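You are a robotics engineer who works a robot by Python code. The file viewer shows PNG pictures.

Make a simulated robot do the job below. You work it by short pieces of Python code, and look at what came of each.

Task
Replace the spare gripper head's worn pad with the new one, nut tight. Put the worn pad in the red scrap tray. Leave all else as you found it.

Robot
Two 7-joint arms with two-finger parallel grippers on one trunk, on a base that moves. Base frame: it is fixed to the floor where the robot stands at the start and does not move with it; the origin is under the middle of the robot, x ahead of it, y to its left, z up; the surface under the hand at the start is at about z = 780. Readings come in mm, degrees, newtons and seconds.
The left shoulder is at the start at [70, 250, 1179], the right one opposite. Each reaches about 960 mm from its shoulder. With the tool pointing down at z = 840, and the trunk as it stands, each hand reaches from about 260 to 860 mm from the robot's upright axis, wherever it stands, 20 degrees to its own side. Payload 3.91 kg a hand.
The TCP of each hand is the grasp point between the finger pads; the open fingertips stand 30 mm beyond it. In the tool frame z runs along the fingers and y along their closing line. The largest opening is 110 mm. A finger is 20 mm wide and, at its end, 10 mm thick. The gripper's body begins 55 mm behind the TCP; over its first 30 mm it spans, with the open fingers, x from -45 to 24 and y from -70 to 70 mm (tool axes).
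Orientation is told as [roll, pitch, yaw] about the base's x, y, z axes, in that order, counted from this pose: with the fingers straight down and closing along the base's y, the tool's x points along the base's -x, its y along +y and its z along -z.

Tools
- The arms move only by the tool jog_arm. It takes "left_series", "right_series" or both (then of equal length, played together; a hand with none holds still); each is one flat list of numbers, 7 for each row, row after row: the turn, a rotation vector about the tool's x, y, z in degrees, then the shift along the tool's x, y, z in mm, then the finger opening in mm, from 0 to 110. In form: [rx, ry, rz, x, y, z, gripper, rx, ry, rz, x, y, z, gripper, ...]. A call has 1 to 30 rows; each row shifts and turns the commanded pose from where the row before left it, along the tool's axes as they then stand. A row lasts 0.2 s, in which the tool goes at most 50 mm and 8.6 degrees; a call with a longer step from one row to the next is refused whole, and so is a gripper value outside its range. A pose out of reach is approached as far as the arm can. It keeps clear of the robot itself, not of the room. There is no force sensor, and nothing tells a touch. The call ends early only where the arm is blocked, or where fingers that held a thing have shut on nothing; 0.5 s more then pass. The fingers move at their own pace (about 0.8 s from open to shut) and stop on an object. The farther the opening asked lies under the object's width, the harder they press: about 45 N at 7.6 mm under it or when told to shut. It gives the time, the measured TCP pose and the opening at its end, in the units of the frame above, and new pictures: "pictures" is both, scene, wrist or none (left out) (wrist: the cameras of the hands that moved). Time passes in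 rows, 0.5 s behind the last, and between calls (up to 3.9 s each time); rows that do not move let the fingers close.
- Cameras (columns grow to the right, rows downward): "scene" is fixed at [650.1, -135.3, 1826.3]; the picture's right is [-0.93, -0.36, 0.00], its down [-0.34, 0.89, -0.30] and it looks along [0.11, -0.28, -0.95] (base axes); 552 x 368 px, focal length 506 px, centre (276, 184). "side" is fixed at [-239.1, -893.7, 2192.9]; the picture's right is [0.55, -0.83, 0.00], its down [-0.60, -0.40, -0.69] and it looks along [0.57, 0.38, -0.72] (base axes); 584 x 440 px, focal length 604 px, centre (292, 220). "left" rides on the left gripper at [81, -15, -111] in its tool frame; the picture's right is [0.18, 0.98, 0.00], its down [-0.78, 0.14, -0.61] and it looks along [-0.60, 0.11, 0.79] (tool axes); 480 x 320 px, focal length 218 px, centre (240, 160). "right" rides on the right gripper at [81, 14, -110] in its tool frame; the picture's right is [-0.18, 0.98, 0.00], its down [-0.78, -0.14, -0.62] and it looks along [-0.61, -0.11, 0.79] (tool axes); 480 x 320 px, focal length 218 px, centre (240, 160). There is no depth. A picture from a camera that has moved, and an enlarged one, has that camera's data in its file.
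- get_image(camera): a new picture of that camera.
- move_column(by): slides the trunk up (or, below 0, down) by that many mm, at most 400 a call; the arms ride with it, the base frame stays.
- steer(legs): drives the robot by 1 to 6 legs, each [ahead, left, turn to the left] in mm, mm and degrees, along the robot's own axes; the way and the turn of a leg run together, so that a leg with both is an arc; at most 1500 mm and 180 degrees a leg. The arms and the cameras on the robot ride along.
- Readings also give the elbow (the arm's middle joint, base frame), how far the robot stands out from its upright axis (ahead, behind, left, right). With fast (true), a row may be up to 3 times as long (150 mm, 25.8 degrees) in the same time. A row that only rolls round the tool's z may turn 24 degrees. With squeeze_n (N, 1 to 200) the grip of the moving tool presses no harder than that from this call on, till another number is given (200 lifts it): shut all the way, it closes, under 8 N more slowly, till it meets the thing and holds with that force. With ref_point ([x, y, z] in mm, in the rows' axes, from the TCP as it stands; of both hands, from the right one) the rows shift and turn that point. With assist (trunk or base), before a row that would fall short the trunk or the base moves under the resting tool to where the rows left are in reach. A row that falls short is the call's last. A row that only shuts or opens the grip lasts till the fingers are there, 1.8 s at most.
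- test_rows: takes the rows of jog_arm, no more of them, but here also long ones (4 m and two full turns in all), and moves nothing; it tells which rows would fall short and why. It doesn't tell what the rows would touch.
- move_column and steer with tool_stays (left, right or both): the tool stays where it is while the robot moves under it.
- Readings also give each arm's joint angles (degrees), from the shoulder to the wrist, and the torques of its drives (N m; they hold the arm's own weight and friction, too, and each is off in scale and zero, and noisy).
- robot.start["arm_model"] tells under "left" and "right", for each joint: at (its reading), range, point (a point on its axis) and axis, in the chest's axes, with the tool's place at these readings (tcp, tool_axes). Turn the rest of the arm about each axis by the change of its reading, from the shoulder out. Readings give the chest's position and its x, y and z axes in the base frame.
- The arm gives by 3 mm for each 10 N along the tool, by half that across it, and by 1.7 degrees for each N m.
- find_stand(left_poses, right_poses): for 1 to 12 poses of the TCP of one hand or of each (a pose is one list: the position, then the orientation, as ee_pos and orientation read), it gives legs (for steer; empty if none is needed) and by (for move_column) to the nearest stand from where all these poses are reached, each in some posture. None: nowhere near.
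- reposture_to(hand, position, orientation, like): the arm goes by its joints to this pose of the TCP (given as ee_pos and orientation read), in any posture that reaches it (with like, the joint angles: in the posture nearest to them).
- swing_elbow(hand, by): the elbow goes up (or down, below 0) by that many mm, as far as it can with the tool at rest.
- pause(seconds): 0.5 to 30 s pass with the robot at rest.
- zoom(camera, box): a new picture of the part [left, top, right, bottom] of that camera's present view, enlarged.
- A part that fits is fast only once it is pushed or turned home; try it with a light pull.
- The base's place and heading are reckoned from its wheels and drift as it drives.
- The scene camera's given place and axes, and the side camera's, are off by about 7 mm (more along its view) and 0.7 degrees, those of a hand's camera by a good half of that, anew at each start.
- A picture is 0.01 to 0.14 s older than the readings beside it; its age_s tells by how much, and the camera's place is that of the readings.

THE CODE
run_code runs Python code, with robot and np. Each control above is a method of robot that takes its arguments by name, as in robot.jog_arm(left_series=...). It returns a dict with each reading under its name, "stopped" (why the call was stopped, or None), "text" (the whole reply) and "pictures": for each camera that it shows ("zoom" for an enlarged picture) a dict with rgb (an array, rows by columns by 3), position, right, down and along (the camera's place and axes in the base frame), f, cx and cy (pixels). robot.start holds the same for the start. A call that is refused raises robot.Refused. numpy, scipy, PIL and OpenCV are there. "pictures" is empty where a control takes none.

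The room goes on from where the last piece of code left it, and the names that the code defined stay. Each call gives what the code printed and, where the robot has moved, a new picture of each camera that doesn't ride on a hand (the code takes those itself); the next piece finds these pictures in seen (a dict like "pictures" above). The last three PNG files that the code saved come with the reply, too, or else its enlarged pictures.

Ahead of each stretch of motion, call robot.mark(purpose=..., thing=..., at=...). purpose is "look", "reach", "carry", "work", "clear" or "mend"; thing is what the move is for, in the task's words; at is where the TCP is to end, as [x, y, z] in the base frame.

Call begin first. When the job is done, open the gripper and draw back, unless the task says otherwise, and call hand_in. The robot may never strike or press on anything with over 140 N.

Request:
begin()

```text
The code runs in /workdir/runs/start0.
time: 0.0
left_ee_pos: [568.1, -106.1, 1211.4]
left_orientation: [0.1, 0.0, 0.0]
left_finger_gap: 109.8
left_joint angles: [106.4, 0.3, -78.0, 71.8, -77.8, 106.1, -105.0]
left_joint torques: [24.82, 4.64, 7.64, -4.29, 0.24, -0.19, -0.06]
left_elbow: [450.2, 229.2, 1298.0]
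right_ee_pos: [398.6, -418.5, 1154.1]
right_orientation: [0.1, 0.1, 0.1]
right_finger_gap: 110.3
right_joint angles: [85.0, 80.7, -54.9, 123.3, -73.2, 115.2, -133.8]
right_joint torques: [9.58, 1.14, 7.65, -2.13, 0.02, 0.09, -0.12]
right_elbow: [152.6, -642.8, 1185.4]
trunk travel left (down, up): [-614.0, 326.0]
robot x, y, heading: [3.0, 4.2, -0.1]
stands out: [615.0, 290.0, 309.0, 722.0]
chest position: [2.6, -3.1, 1178.8]
chest axes: [[1.0, 0.0, -0.0035], [0.0, 1.0, 0.0021], [0.0035, -0.0021, 1.0]]
at 0 s; pictures: scene, side
```

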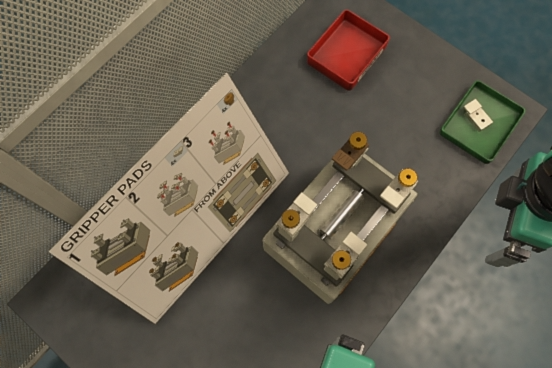

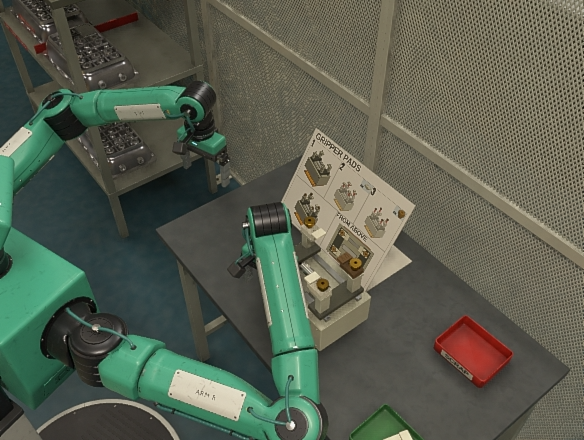

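```python
from PIL import Image
import json
print(robot.start.keys())
print(robot.start['text'])
print(robot.start['arm_model'])
def Z(cam,box,name=None):
    r=robot.zoom(camera=cam,box=box)
    p=r['pictures']['zoom']
    if name: Image.fromarray(p['rgb']).save(name)
    return p
p=Z('scene',[40,60,300,330],'a.png');print(p['rgb'].shape,{k:v for k,v in p.items() if k!='rgb'})
p=Z('scene',[255,120,435,310],'b.png');print(p['rgb'].shape)
p=Z('side',[270,120,430,300],'c.png');print(p['rgb'].shape)
```

```text
dict_keys(['stopped', 'text', 'time', 'left_ee_pos', 'left_orientation', 'left_finger_gap', 'left_joint angles', 'left_joint torques', 'left_elbow', 'right_ee_pos', 'right_orientation', 'right_finger_gap', 'right_joint angles', 'right_joint torques', 'right_elbow', 'trunk travel left (down, up)', 'robot x, y, heading', 'stands out', 'chest position', 'chest axes', 'pictures', 'arm_model'])
time: 0.0
left_ee_pos: [568.1, -106.1, 1211.4]
left_orientation: [0.1, 0.0, 0.0]
left_finger_gap: 109.8
left_joint angles: [106.4, 0.3, -78.0, 71.8, -77.8, 106.1, -105.0]
left_joint torques: [24.82, 4.64, 7.64, -4.29, 0.24, -0.19, -0.06]
left_elbow: [450.2, 229.2, 1298.0]
right_ee_pos: [398.6, -418.5, 1154.1]
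right_orientation: [0.1, 0.1, 0.1]
right_finger_gap: 110.3
right_joint angles: [85.0, 80.7, -54.9, 123.3, -73.2, 115.2, -133.8]
right_joint torques: [9.58, 1.14, 7.65, -2.13, 0.02, 0.09, -0.12]
right_elbow: [152.6, -642.8, 1185.4]
trunk travel left (down, up): [-614.0, 326.0]
robot x, y, heading: [3.0, 4.2, -0.1]
stands out: [615.0, 290.0, 309.0, 722.0]
chest position: [2.6, -3.1, 1178.8]
chest axes: [[1.0, 0.0, -0.0035], [0.0, 1.0, 0.0021], [0.0035, -0.0021, 1.0]]
{'left': {'at': [106.41, 0.25, -77.96, 71.79, -77.79, 106.13, -104.99], 'range': [[-66.0, 170.0], [-23.0, 147.0], [-147.0, 147.0], [2.0, 144.0], [-164.0, 164.0], [-115.0, 115.0], [-172.0, 172.0]], 'point': [[65.9, 176.8, 0.2], [65.9, 252.4, 0.0], [180.9, 253.0, 34.3], [448.1, 234.9, 118.4], [495.9, 131.3, 156.0], [558.0, -101.9, 227.0], [558.3, -102.1, 172.0]], 'axis': [[0.0, -1.0, 0.0021], [-0.2858, 0.002, 0.9583], [-0.9583, -0.005, -0.2857], [0.2804, -0.2105, -0.9365], [-0.2467, 0.9271, -0.2822], [0.966, 0.2586, 0.0051], [-0.0061, 0.0031, 1.0]], 'slides': [False, False, False, False, False, False, False], 'tcp': [559.1, -102.5, 37.0], 'tool_axes': [[-1.0, 0.0001, -0.0061], [0.0001, 1.0, -0.0031], [0.0061, -0.0031, -1.0]]}, 'right': {'at': [84.98, 80.67, -54.91, 123.34, -73.19, 115.25, -133.84], 'range': [[-66.0, 170.0], [-23.0, 147.0], [-147.0, 147.0], [2.0, 144.0], [-164.0, 164.0], [-115.0, 115.0], [-172.0, 172.0]], 'point': [[65.9, -172.0, 0.9], [65.9, -247.6, 1.1], [85.3, -366.0, -0.3], [147.6, -639.6, 6.5], [233.5, -577.2, 62.6], [390.4, -412.6, 170.2], [390.8, -412.8, 115.2]], 'axis': [[0.0, -1.0, 0.0021], [-0.0841, -0.002, -0.9965], [0.1616, -0.9868, -0.0116], [-0.4965, -0.0914, 0.8632], [0.6237, 0.6541, 0.428], [-0.7216, 0.6923, -0.0066], [0.0059, -0.0033, -1.0]], 'slides': [False, False, False, False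, False, False, False], 'tcp': [391.6, -413.3, -19.8], 'tool_axes': [[-1.0, -0.0005, -0.0059], [-0.0005, 1.0, -0.0034], [0.0059, -0.0033, -1.0]]}}
(368, 552, 3) {'position': array([ 650.1, -135.3, 1826.3]), 'right': array([-0.9334, -0.3589,  0.    ]), 'down': array([-0.342 ,  0.8895, -0.3032]), 'along': array([ 0.1088, -0.283 , -0.9529]), 'f': 689.0, 'cx': 376.2, 'cy': 169.0, 'age_s': 0.029}
(368, 552, 3)
(440, 584, 3)
at 0 s; pictures: a.png, b.png, c.png
```

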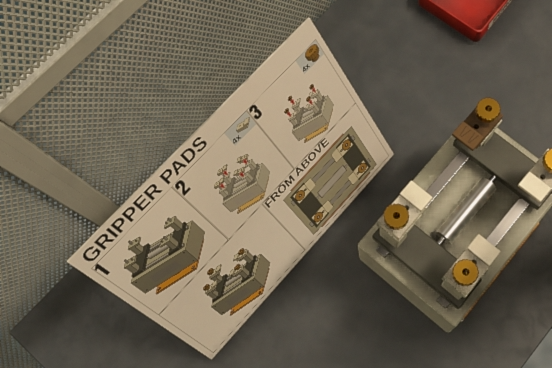

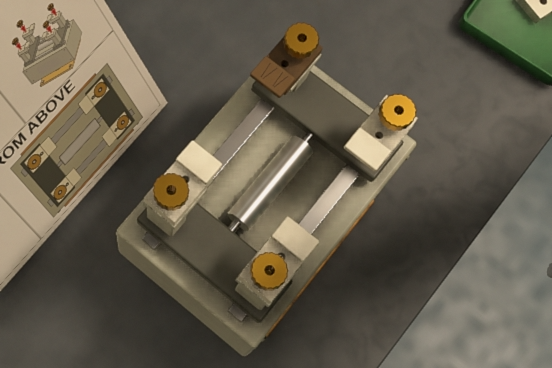

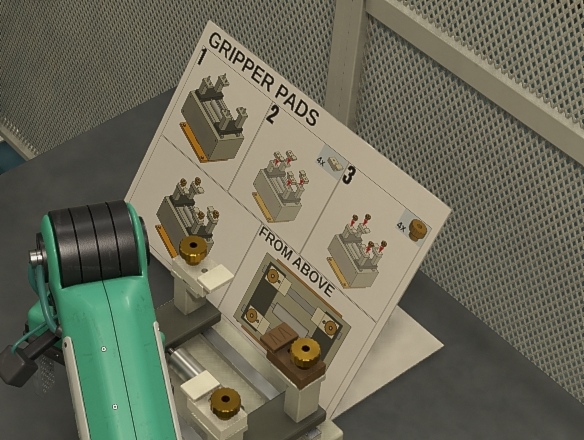

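```python
def up(p,name,k=2):
    im=Image.fromarray(p['rgb']); im=im.resize((im.width*k,im.height*k),Image.LANCZOS); im.save(name)
zs1=Z('scene',[320,120,410,180]);up(zs1,'a.png')
zs2=Z('scene',[435,85,525,145]);up(zs2,'b.png')
zd1=Z('side',[290,220,386,292]);up(zd1,'c.png')
for p in (zs1,zs2,zd1): print({k:v for k,v in p.items() if k!='rgb'})
```

```text
{'position': array([ 650.1, -135.3, 1826.3]), 'right': array([-0.9334, -0.3589,  0.    ]), 'down': array([-0.342 ,  0.8895, -0.3032]), 'along': array([ 0.1088, -0.283 , -0.9529]), 'f': 3100.6, 'cx': -269.9, 'cy': 392.5, 'age_s': 0.029}
{'position': array([ 650.1, -135.3, 1826.3]), 'right': array([-0.9334, -0.3589,  0.    ]), 'down': array([-0.342 ,  0.8895, -0.3032]), 'along': array([ 0.1088, -0.283 , -0.9529]), 'f': 3100.6, 'cx': -975.2, 'cy': 607.2, 'age_s': 0.029}
{'position': array([-239.1, -893.7, 2192.9]), 'right': array([ 0.5523, -0.8336,  0.    ]), 'down': array([-0.604 , -0.4002, -0.6892]), 'along': array([ 0.5745,  0.3807, -0.7246]), 'f': 3677.0, 'cx': 12.2, 'cy': 1.0, 'age_s': 0.032}
at 0 s; pictures: a.png, b.png, c.png
```

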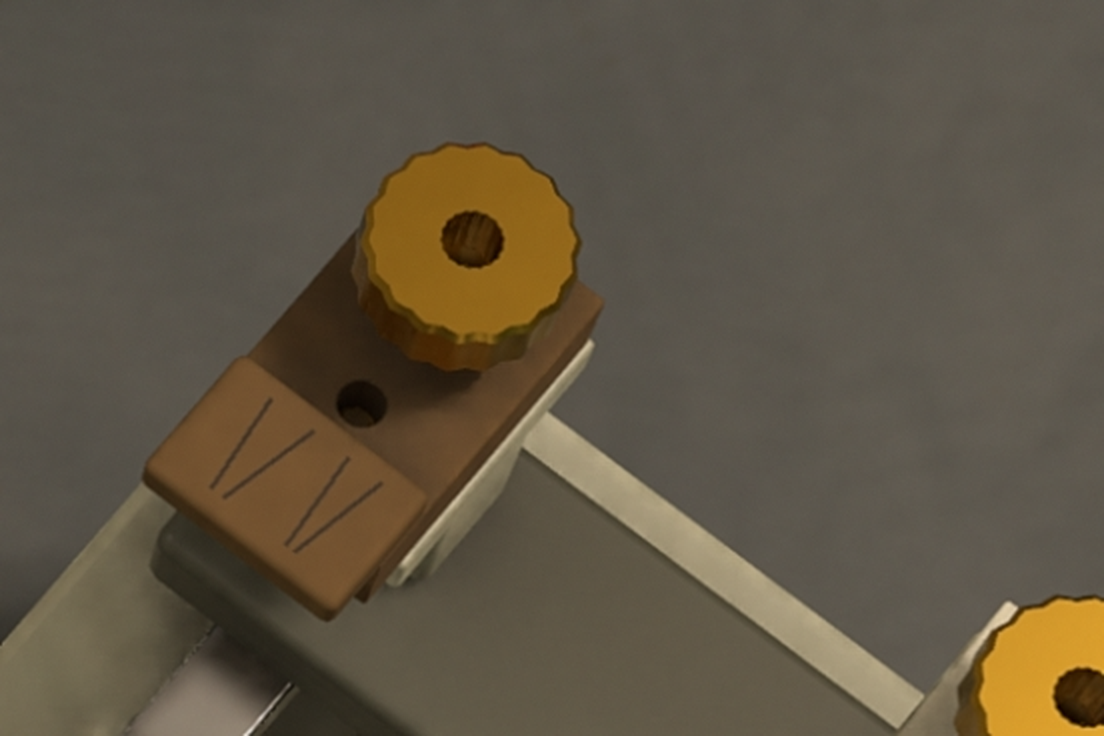

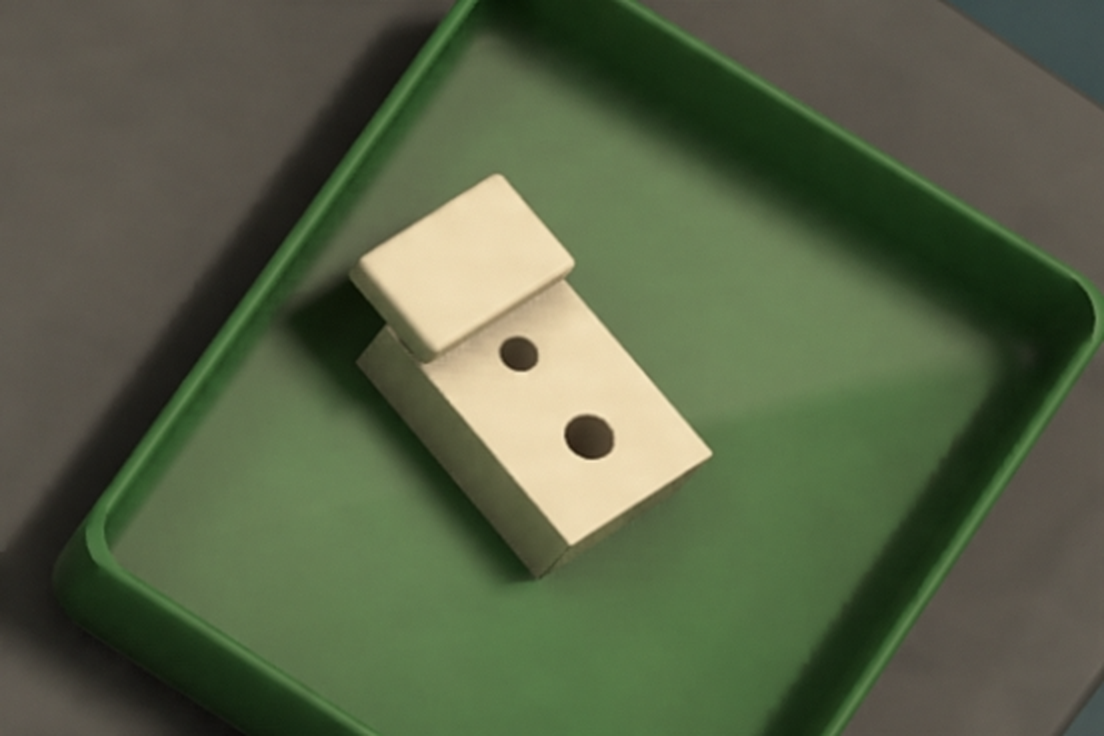

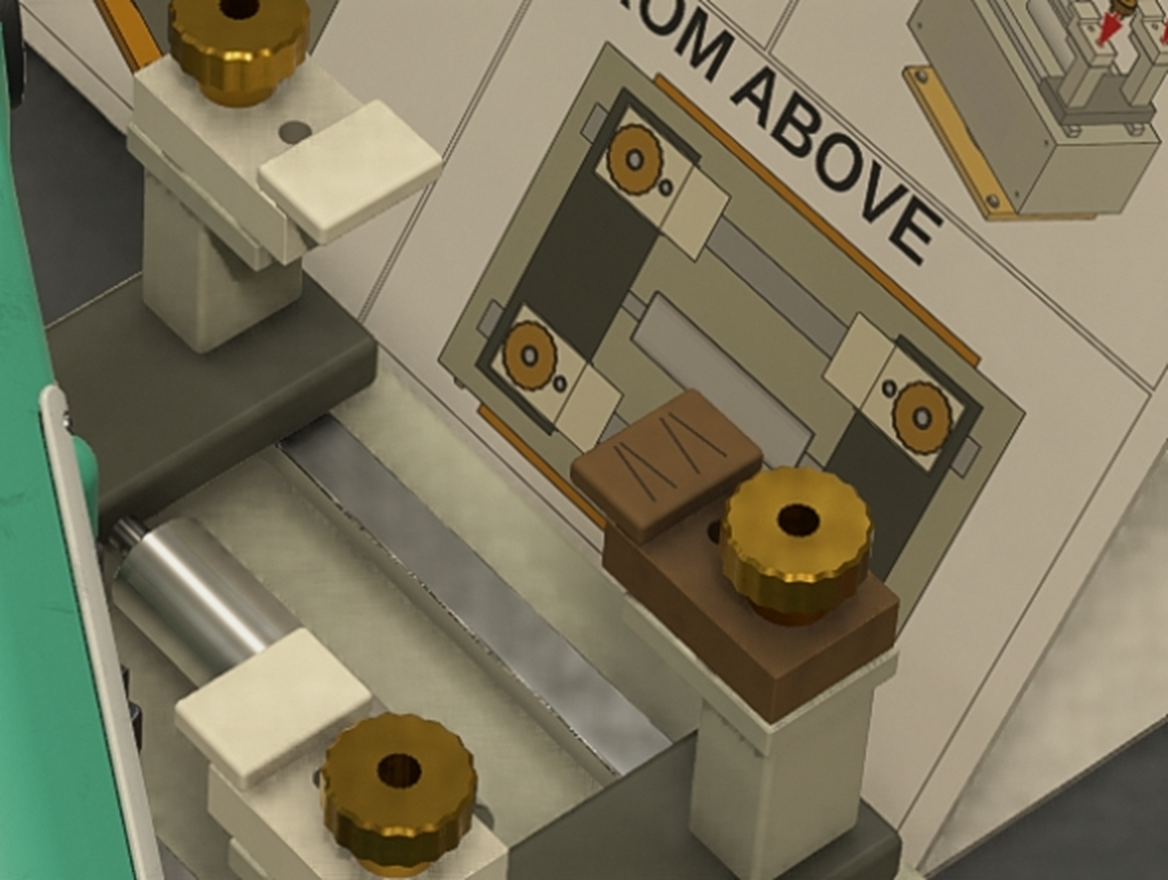

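```python
p=Z('side',[295,140,365,200]);up(p,'a.png')
p=Z('side',[330,175,420,245]);up(p,'b.png')
p=Z('scene',[80,205,170,285]);up(p,'c.png')
```

```text
at 0 s; pictures: a.png, b.png, c.png
```

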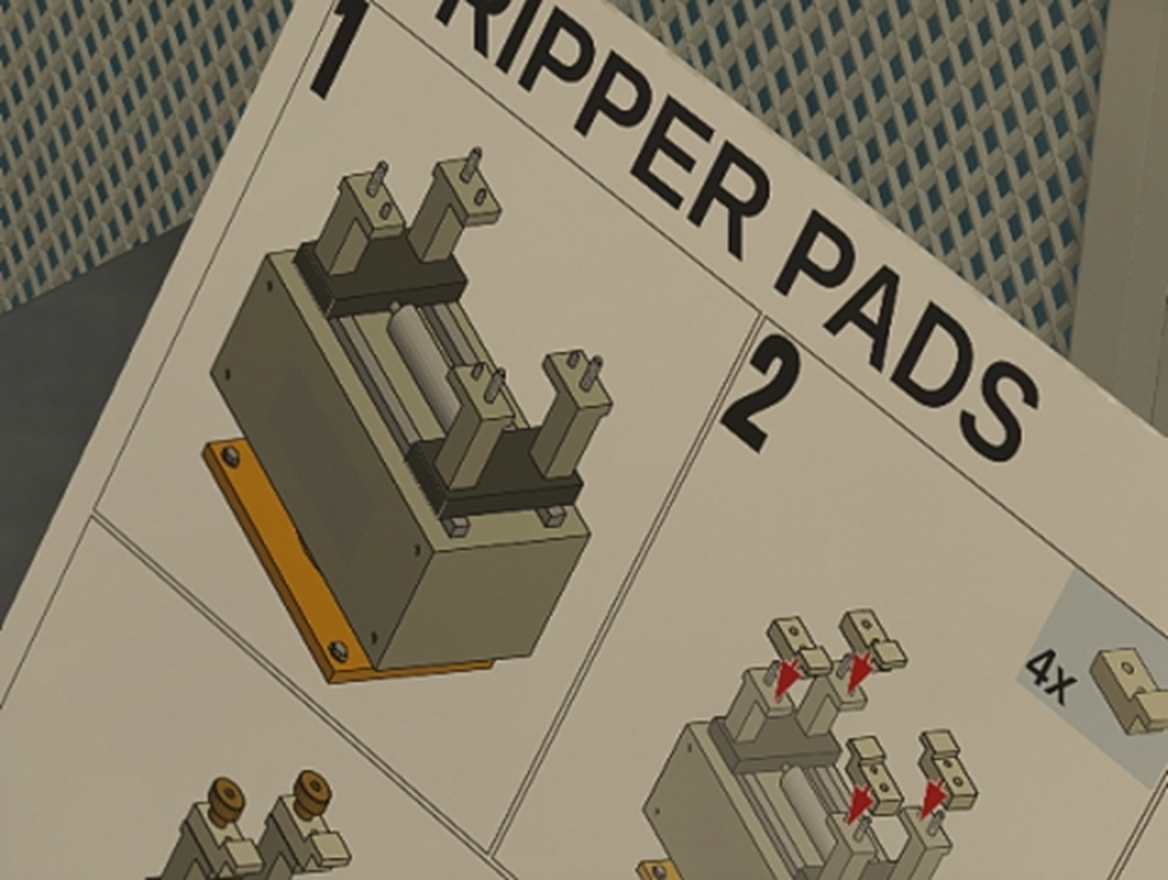

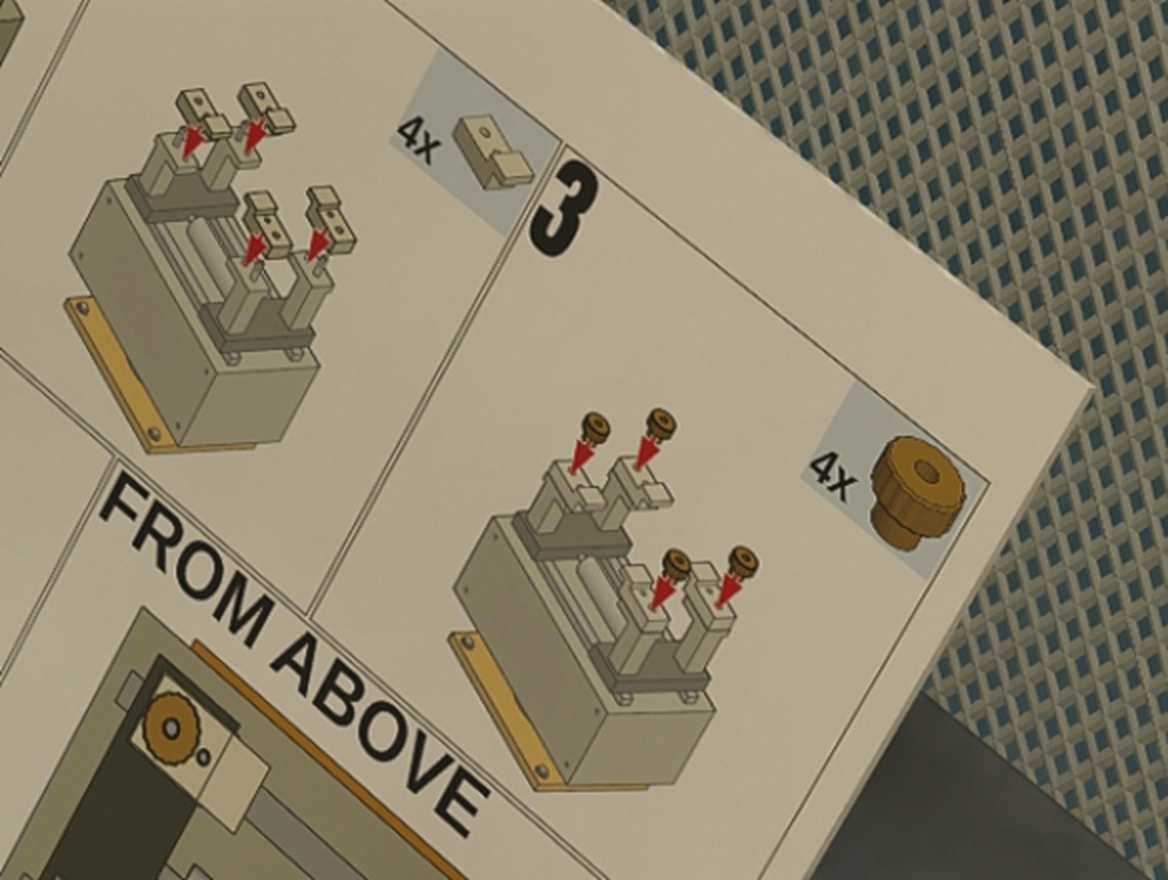

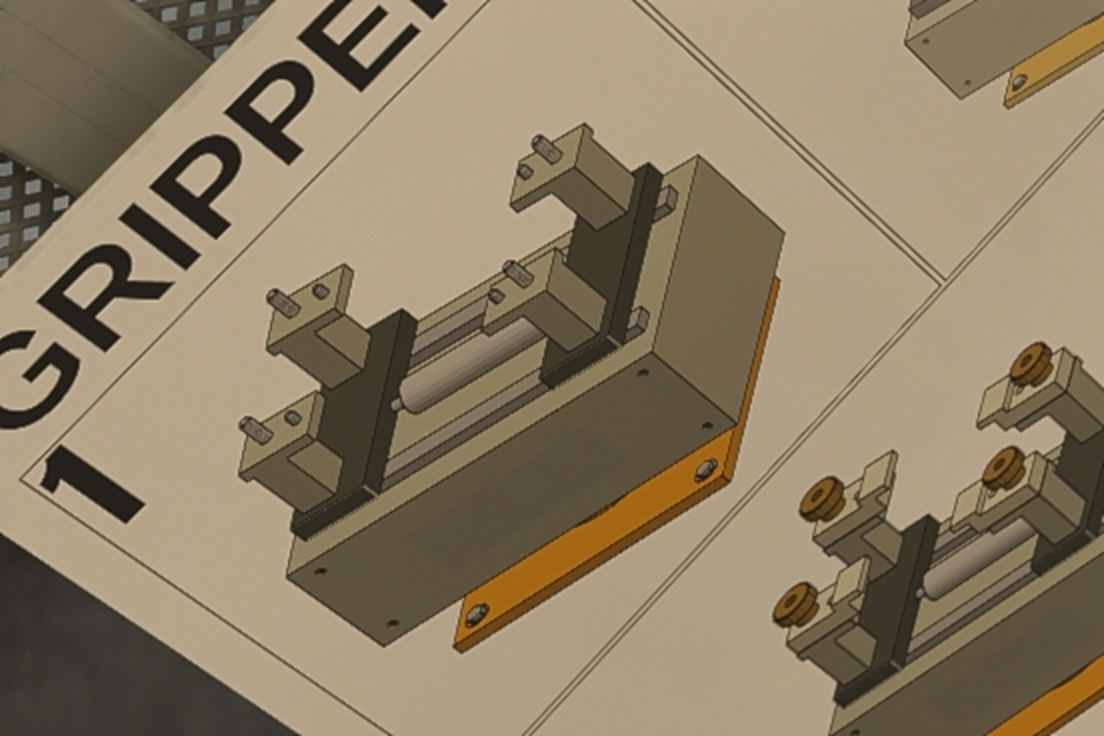

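```python
L0=robot.get_image(camera='left')['pictures']['left'];up(L0,'a.png')
R0=robot.get_image(camera='right')['pictures']['right'];up(R0,'b.png')
p=Z('side',[330,300,540,440]);up(p,'c.png')
for p in (L0,R0): print({k:v for k,v in p.items() if k!='rgb'})
```

```text
{'position': array([ 486.7, -121.7, 1321.8]), 'right': array([-0.1781,  0.984 ,  0.0015]), 'down': array([0.7758, 0.1396, 0.6153]), 'along': array([ 0.6052,  0.1108, -0.7883]), 'f': 218.3, 'cx': 240.0, 'cy': 160.0, 'age_s': 0.028}
{'position': array([ 318.9, -403.2, 1265.9]), 'right': array([1.787e-01, 9.839e-01, 3.000e-04]), 'down': array([ 0.7753, -0.141 ,  0.6157]), 'along': array([ 0.6058, -0.1098, -0.788 ]), 'f': 218.3, 'cx': 240.0, 'cy': 160.0, 'age_s': 0.049}
at 0 s; pictures: a.png, b.png, c.png
```

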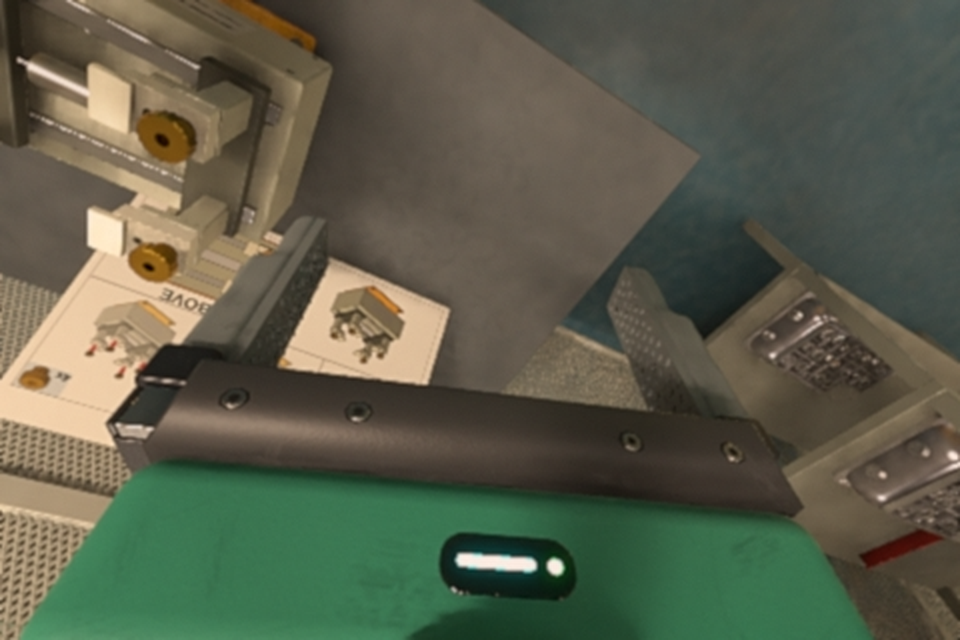

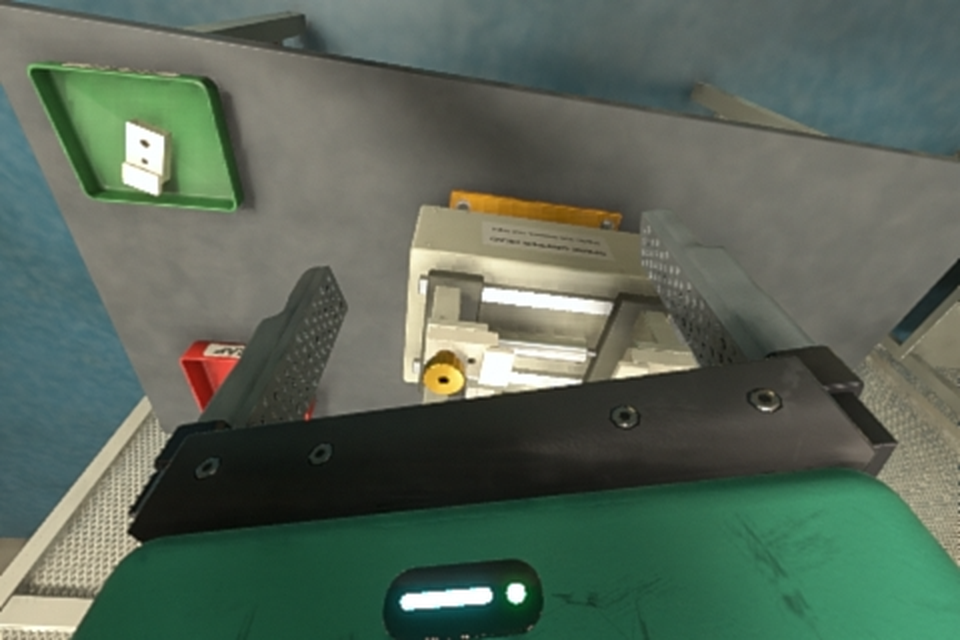

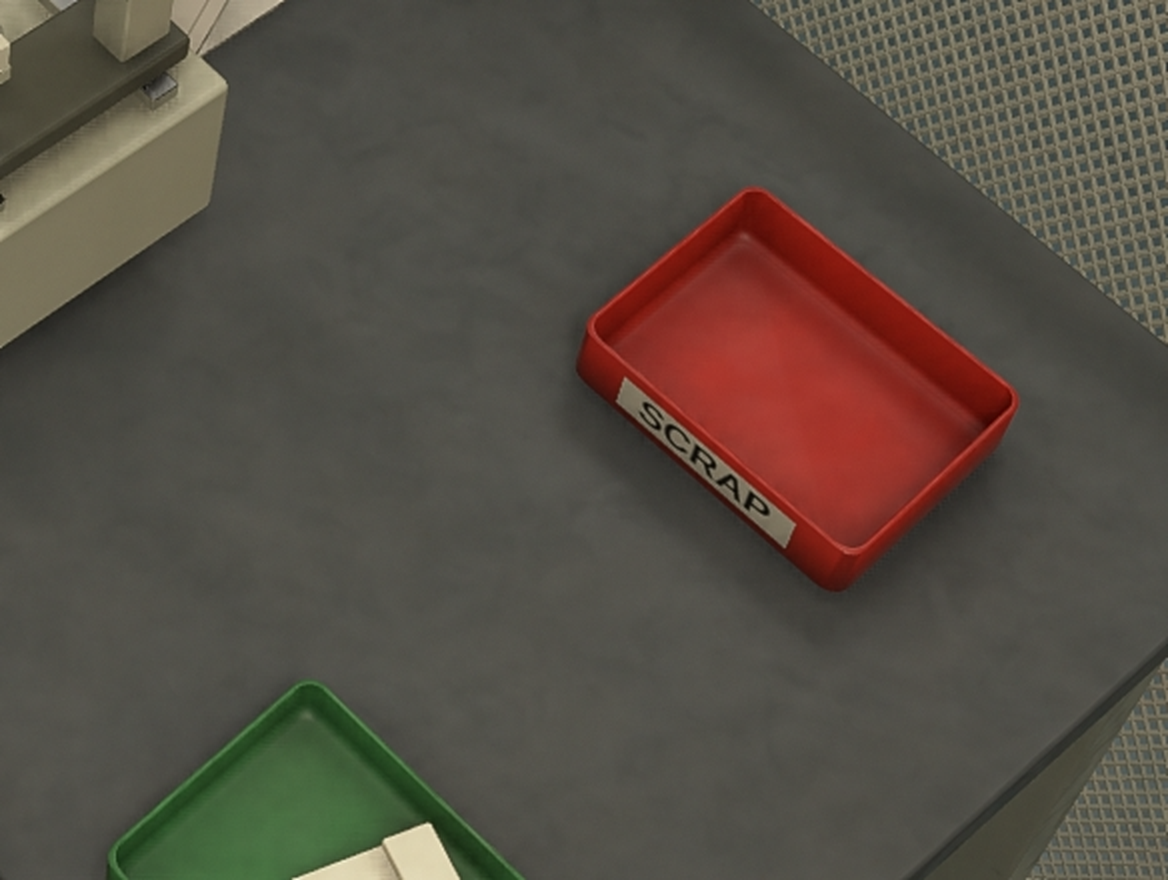

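```python
zr1=Z('right',[230,95,320,145]);
im=Image.fromarray(zr1['rgb']).rotate(180).resize((960,640),Image.LANCZOS);im.save('a.png')
zr2=Z('right',[195,145,285,205]);up(zr2,'b.png')
zr3=Z('right',[30,48,120,108]);up(zr3,'c.png')
for p in (zr2,zr3): print({k:v for k,v in p.items() if k!='rgb'})
```

```text
{'position': array([ 318.9, -403.2, 1265.9]), 'right': array([1.787e-01, 9.839e-01, 3.000e-04]), 'down': array([ 0.7753, -0.141 ,  0.6157]), 'along': array([ 0.6058, -0.1098, -0.788 ]), 'f': 1164.2, 'cx': 240.0, 'cy': 80.0, 'age_s': 0.049}
{'position': array([ 318.9, -403.2, 1265.9]), 'right': array([1.787e-01, 9.839e-01, 3.000e-04]), 'down': array([ 0.7753, -0.141 ,  0.6157]), 'along': array([ 0.6058, -0.1098, -0.788 ]), 'f': 1164.2, 'cx': 1120.0, 'cy': 597.3, 'age_s': 0.049}
at 0 s; pictures: a.png, b.png, c.png
```

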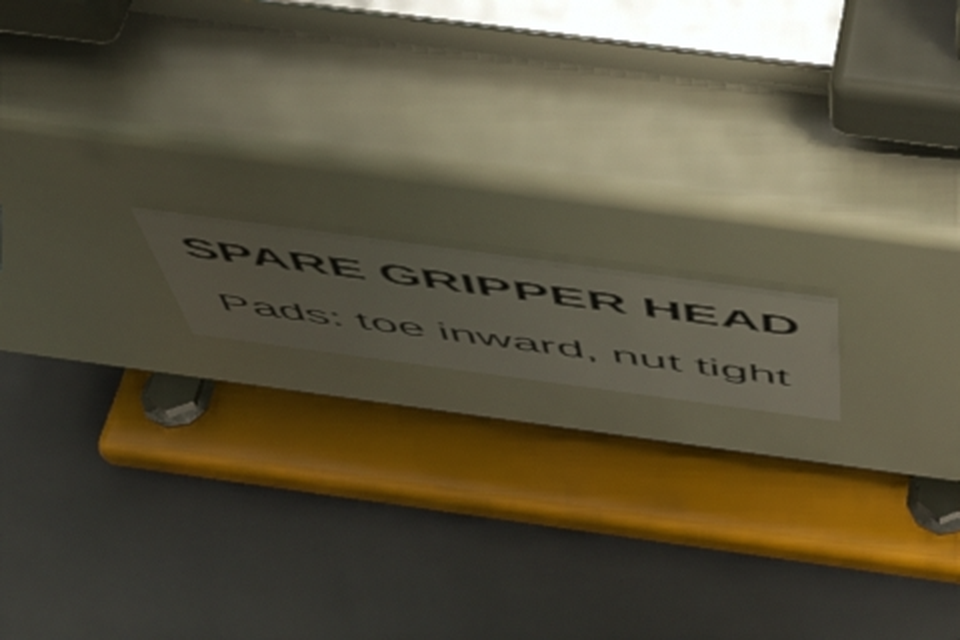

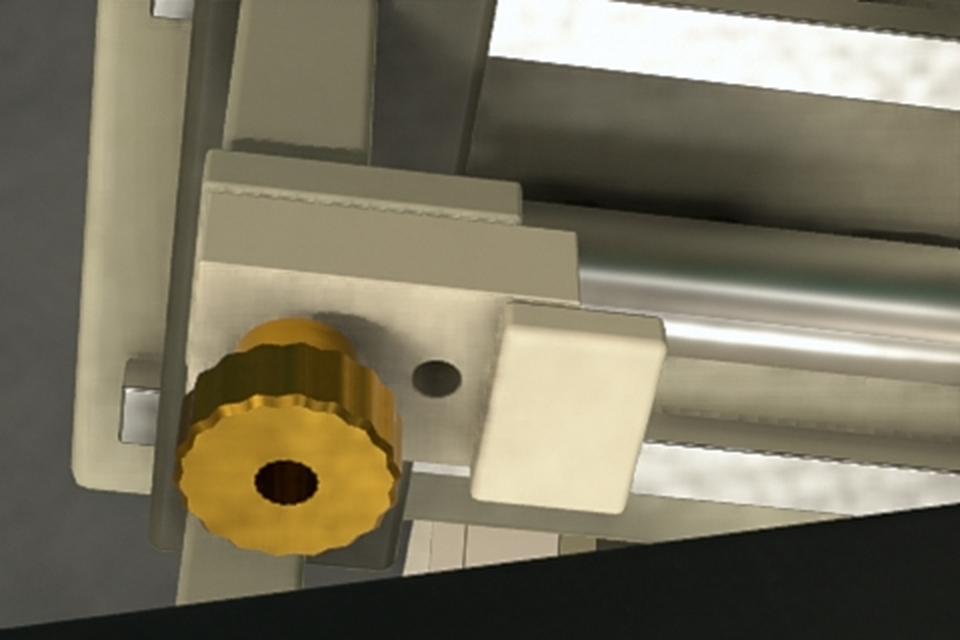

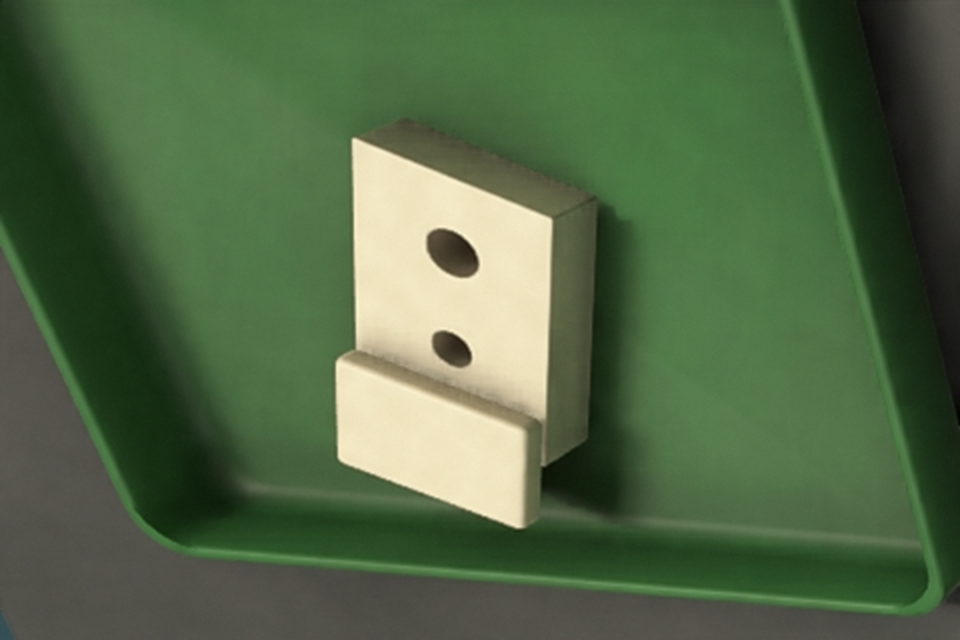

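```python
from scipy.spatial.transform import Rotation as Rot
np.set_printoptions(precision=2,suppress=True,linewidth=160)
def ray(p,u,v):
    d=np.array(p['along'])+np.array(p['right'])*(u-p['cx'])/p['f']+np.array(p['down'])*(v-p['cy'])/p['f']
    return np.array(p['position'],float),d/np.linalg.norm(d)
def onz(p,u,v,z):
    o,d=ray(p,u,v);return o+d*(z-o[2])/d[2]
def proj(p,X):
    d=np.array(X,float)-p['position'];z=d@p['along']
    return np.stack([p['cx']+p['f']*(d@p['right'])/z,p['cy']+p['f']*(d@p['down'])/z],-1)
def tri(obs):
    A=np.zeros((3,3));b=np.zeros(3);rs=[]
    for p,u,v in obs:
        o,d=ray(p,u,v);M=np.eye(3)-np.outer(d,d);A+=M;b+=M@o;rs.append((o,M))
    X=np.linalg.solve(A,b)
    return X,[round(float(np.linalg.norm(M@(X-o))),2) for o,M in rs]
S0=robot.start['pictures']['scene'];D0=robot.start['pictures']['side']
print('worn nut',tri([(zs1,473/2,239/2),(zd1,798/2,519/2)]))
print('near nut',tri([(zs1,1085/2,697/2),(zd1,399/2,770/2),(zr2,287/2,482/2)]))
print('new big hole',tri([(zs2,589/2,437/2),(zr3,453/2,252/2)]))
print('new small hole',tri([(zs2,519/2,354/2),(zr3,452/2,348/2)]))
for n,uv in dict(c1=(545,107),c2=(372,345),c3=(8,303),c4=(305,0)).items(): print(n,onz(S0,*uv,780))
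for n,uv in dict(c1=(156,231),c2=(569,369),c3=(270,370)).items(): print(n,onz(D0,*uv,780))
print('red',[onz(S0,*uv,815) for uv in [(346,10),(390,37),(351,87),(307,55)]])
print('green',[onz(S0,*uv,805) for uv in [(476,81),(525,109),(489,163),(441,130)]])
print('card',tri([(S0,227,73),(D0,419,206)]),tri([(S0,49,252),(D0,318,128)]))
```

```text
worn nut (array([ 640.68, -495.78, 1036.73]), [3.12, 3.12])
near nut (array([ 541.68, -464.83, 1039.53]), [5.89, 0.46, 6.02])
new big hole (array([ 389.45, -746.79,  810.34]), [9.41, 9.41])
new small hole (array([ 405.3 , -757.94,  810.88]), [9.42, 9.42])
c1 [ 262.59 -838.61  780.  ]
c2 [ 473.25 -202.95  780.  ]
c3 [1184.5   -16.12  780.  ]
c4 [ 873.31 -914.39  780.  ]
c1 [602.78 181.56 780.  ]
c2 [  832.96 -1051.66   780.  ]
c3 [ 399.   -401.95  780.  ]
red [array([ 766.02, -896.73,  815.  ]), array([ 647.47, -863.44,  815.  ]), array([ 690.72, -708.29,  815.  ]), array([ 810.47, -749.81,  815.  ])]
green [array([ 431.41, -830.1 ,  805.  ]), array([ 312.37, -800.96,  805.  ]), array([ 356.52, -647.07,  805.  ]), array([ 473.32, -684.69,  805.  ])]
card (array([ 902.51, -538.8 , 1034.38]), [8.89, 8.89]) (array([1032.99, -140.4 , 1045.86]), [5.19, 5.19])
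at 0 s; pictures: none, as the robot has not moved
```

```python
zs3=Z('scene',[272,190,380,280]);up(zs3,'a.png')
zl1=Z('left',[20,25,170,145]);up(zl1,'b.png')
zd2=Z('side',[345,385,441,440]);up(zd2,'c.png')
```

```text
at 0 s; pictures: a.png, b.png, c.png
```

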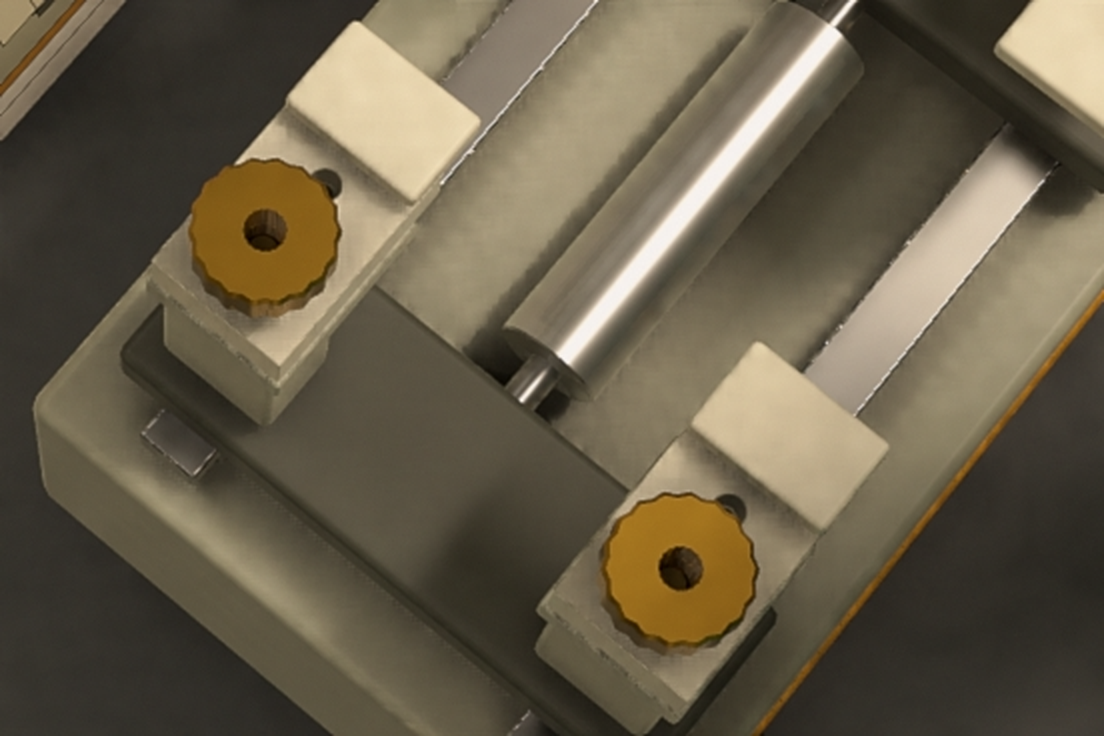

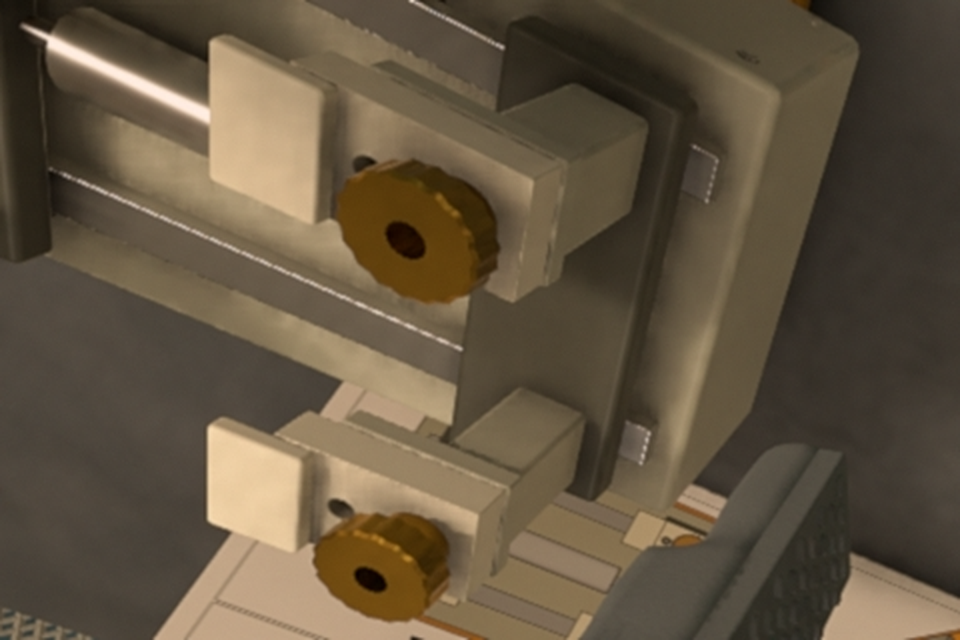

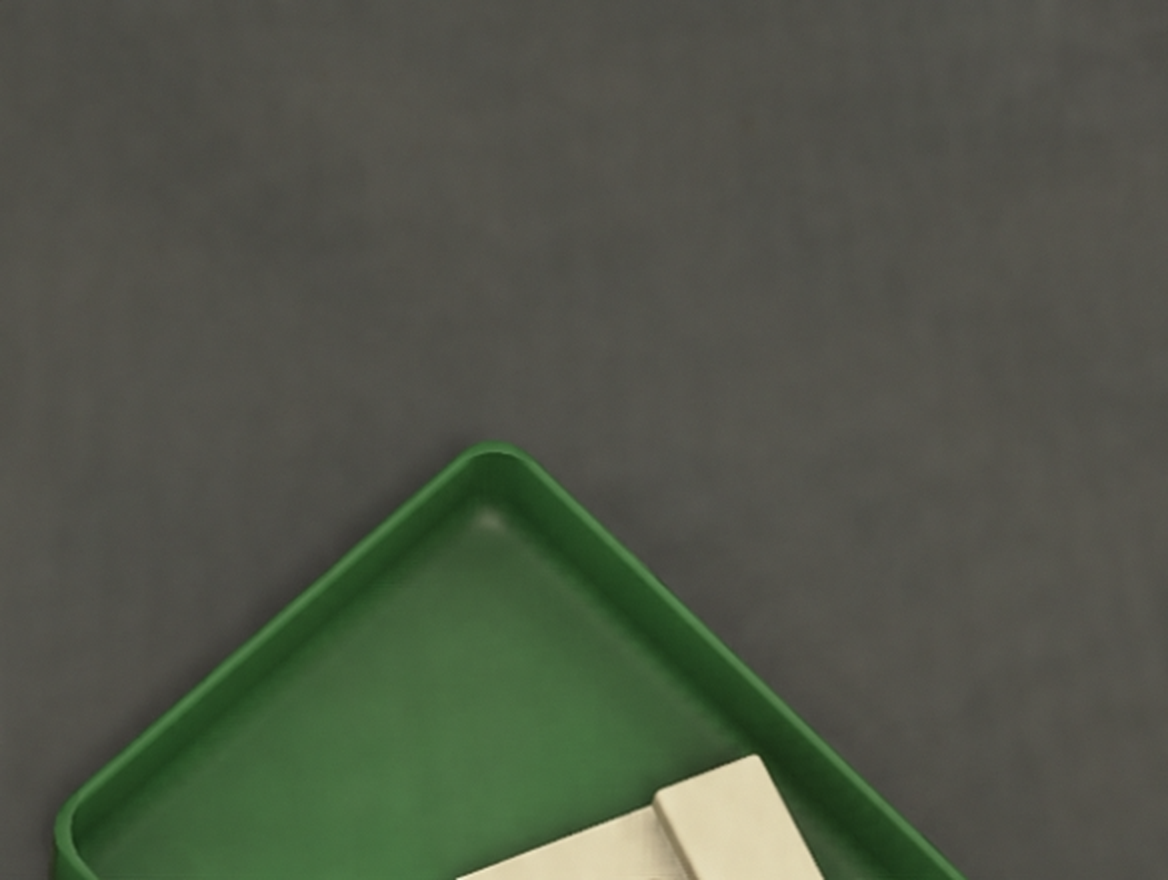

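```python
zs4=Z('scene',[462,170,552,280]);up(zs4,'a.png')
zd3=Z('side',[165,125,261,197]);up(zd3,'b.png')
zr4=Z('right',[130,90,370,220]);up(zr4,'c.png')
```

```text
at 0 s; pictures: a.png, b.png, c.png
```

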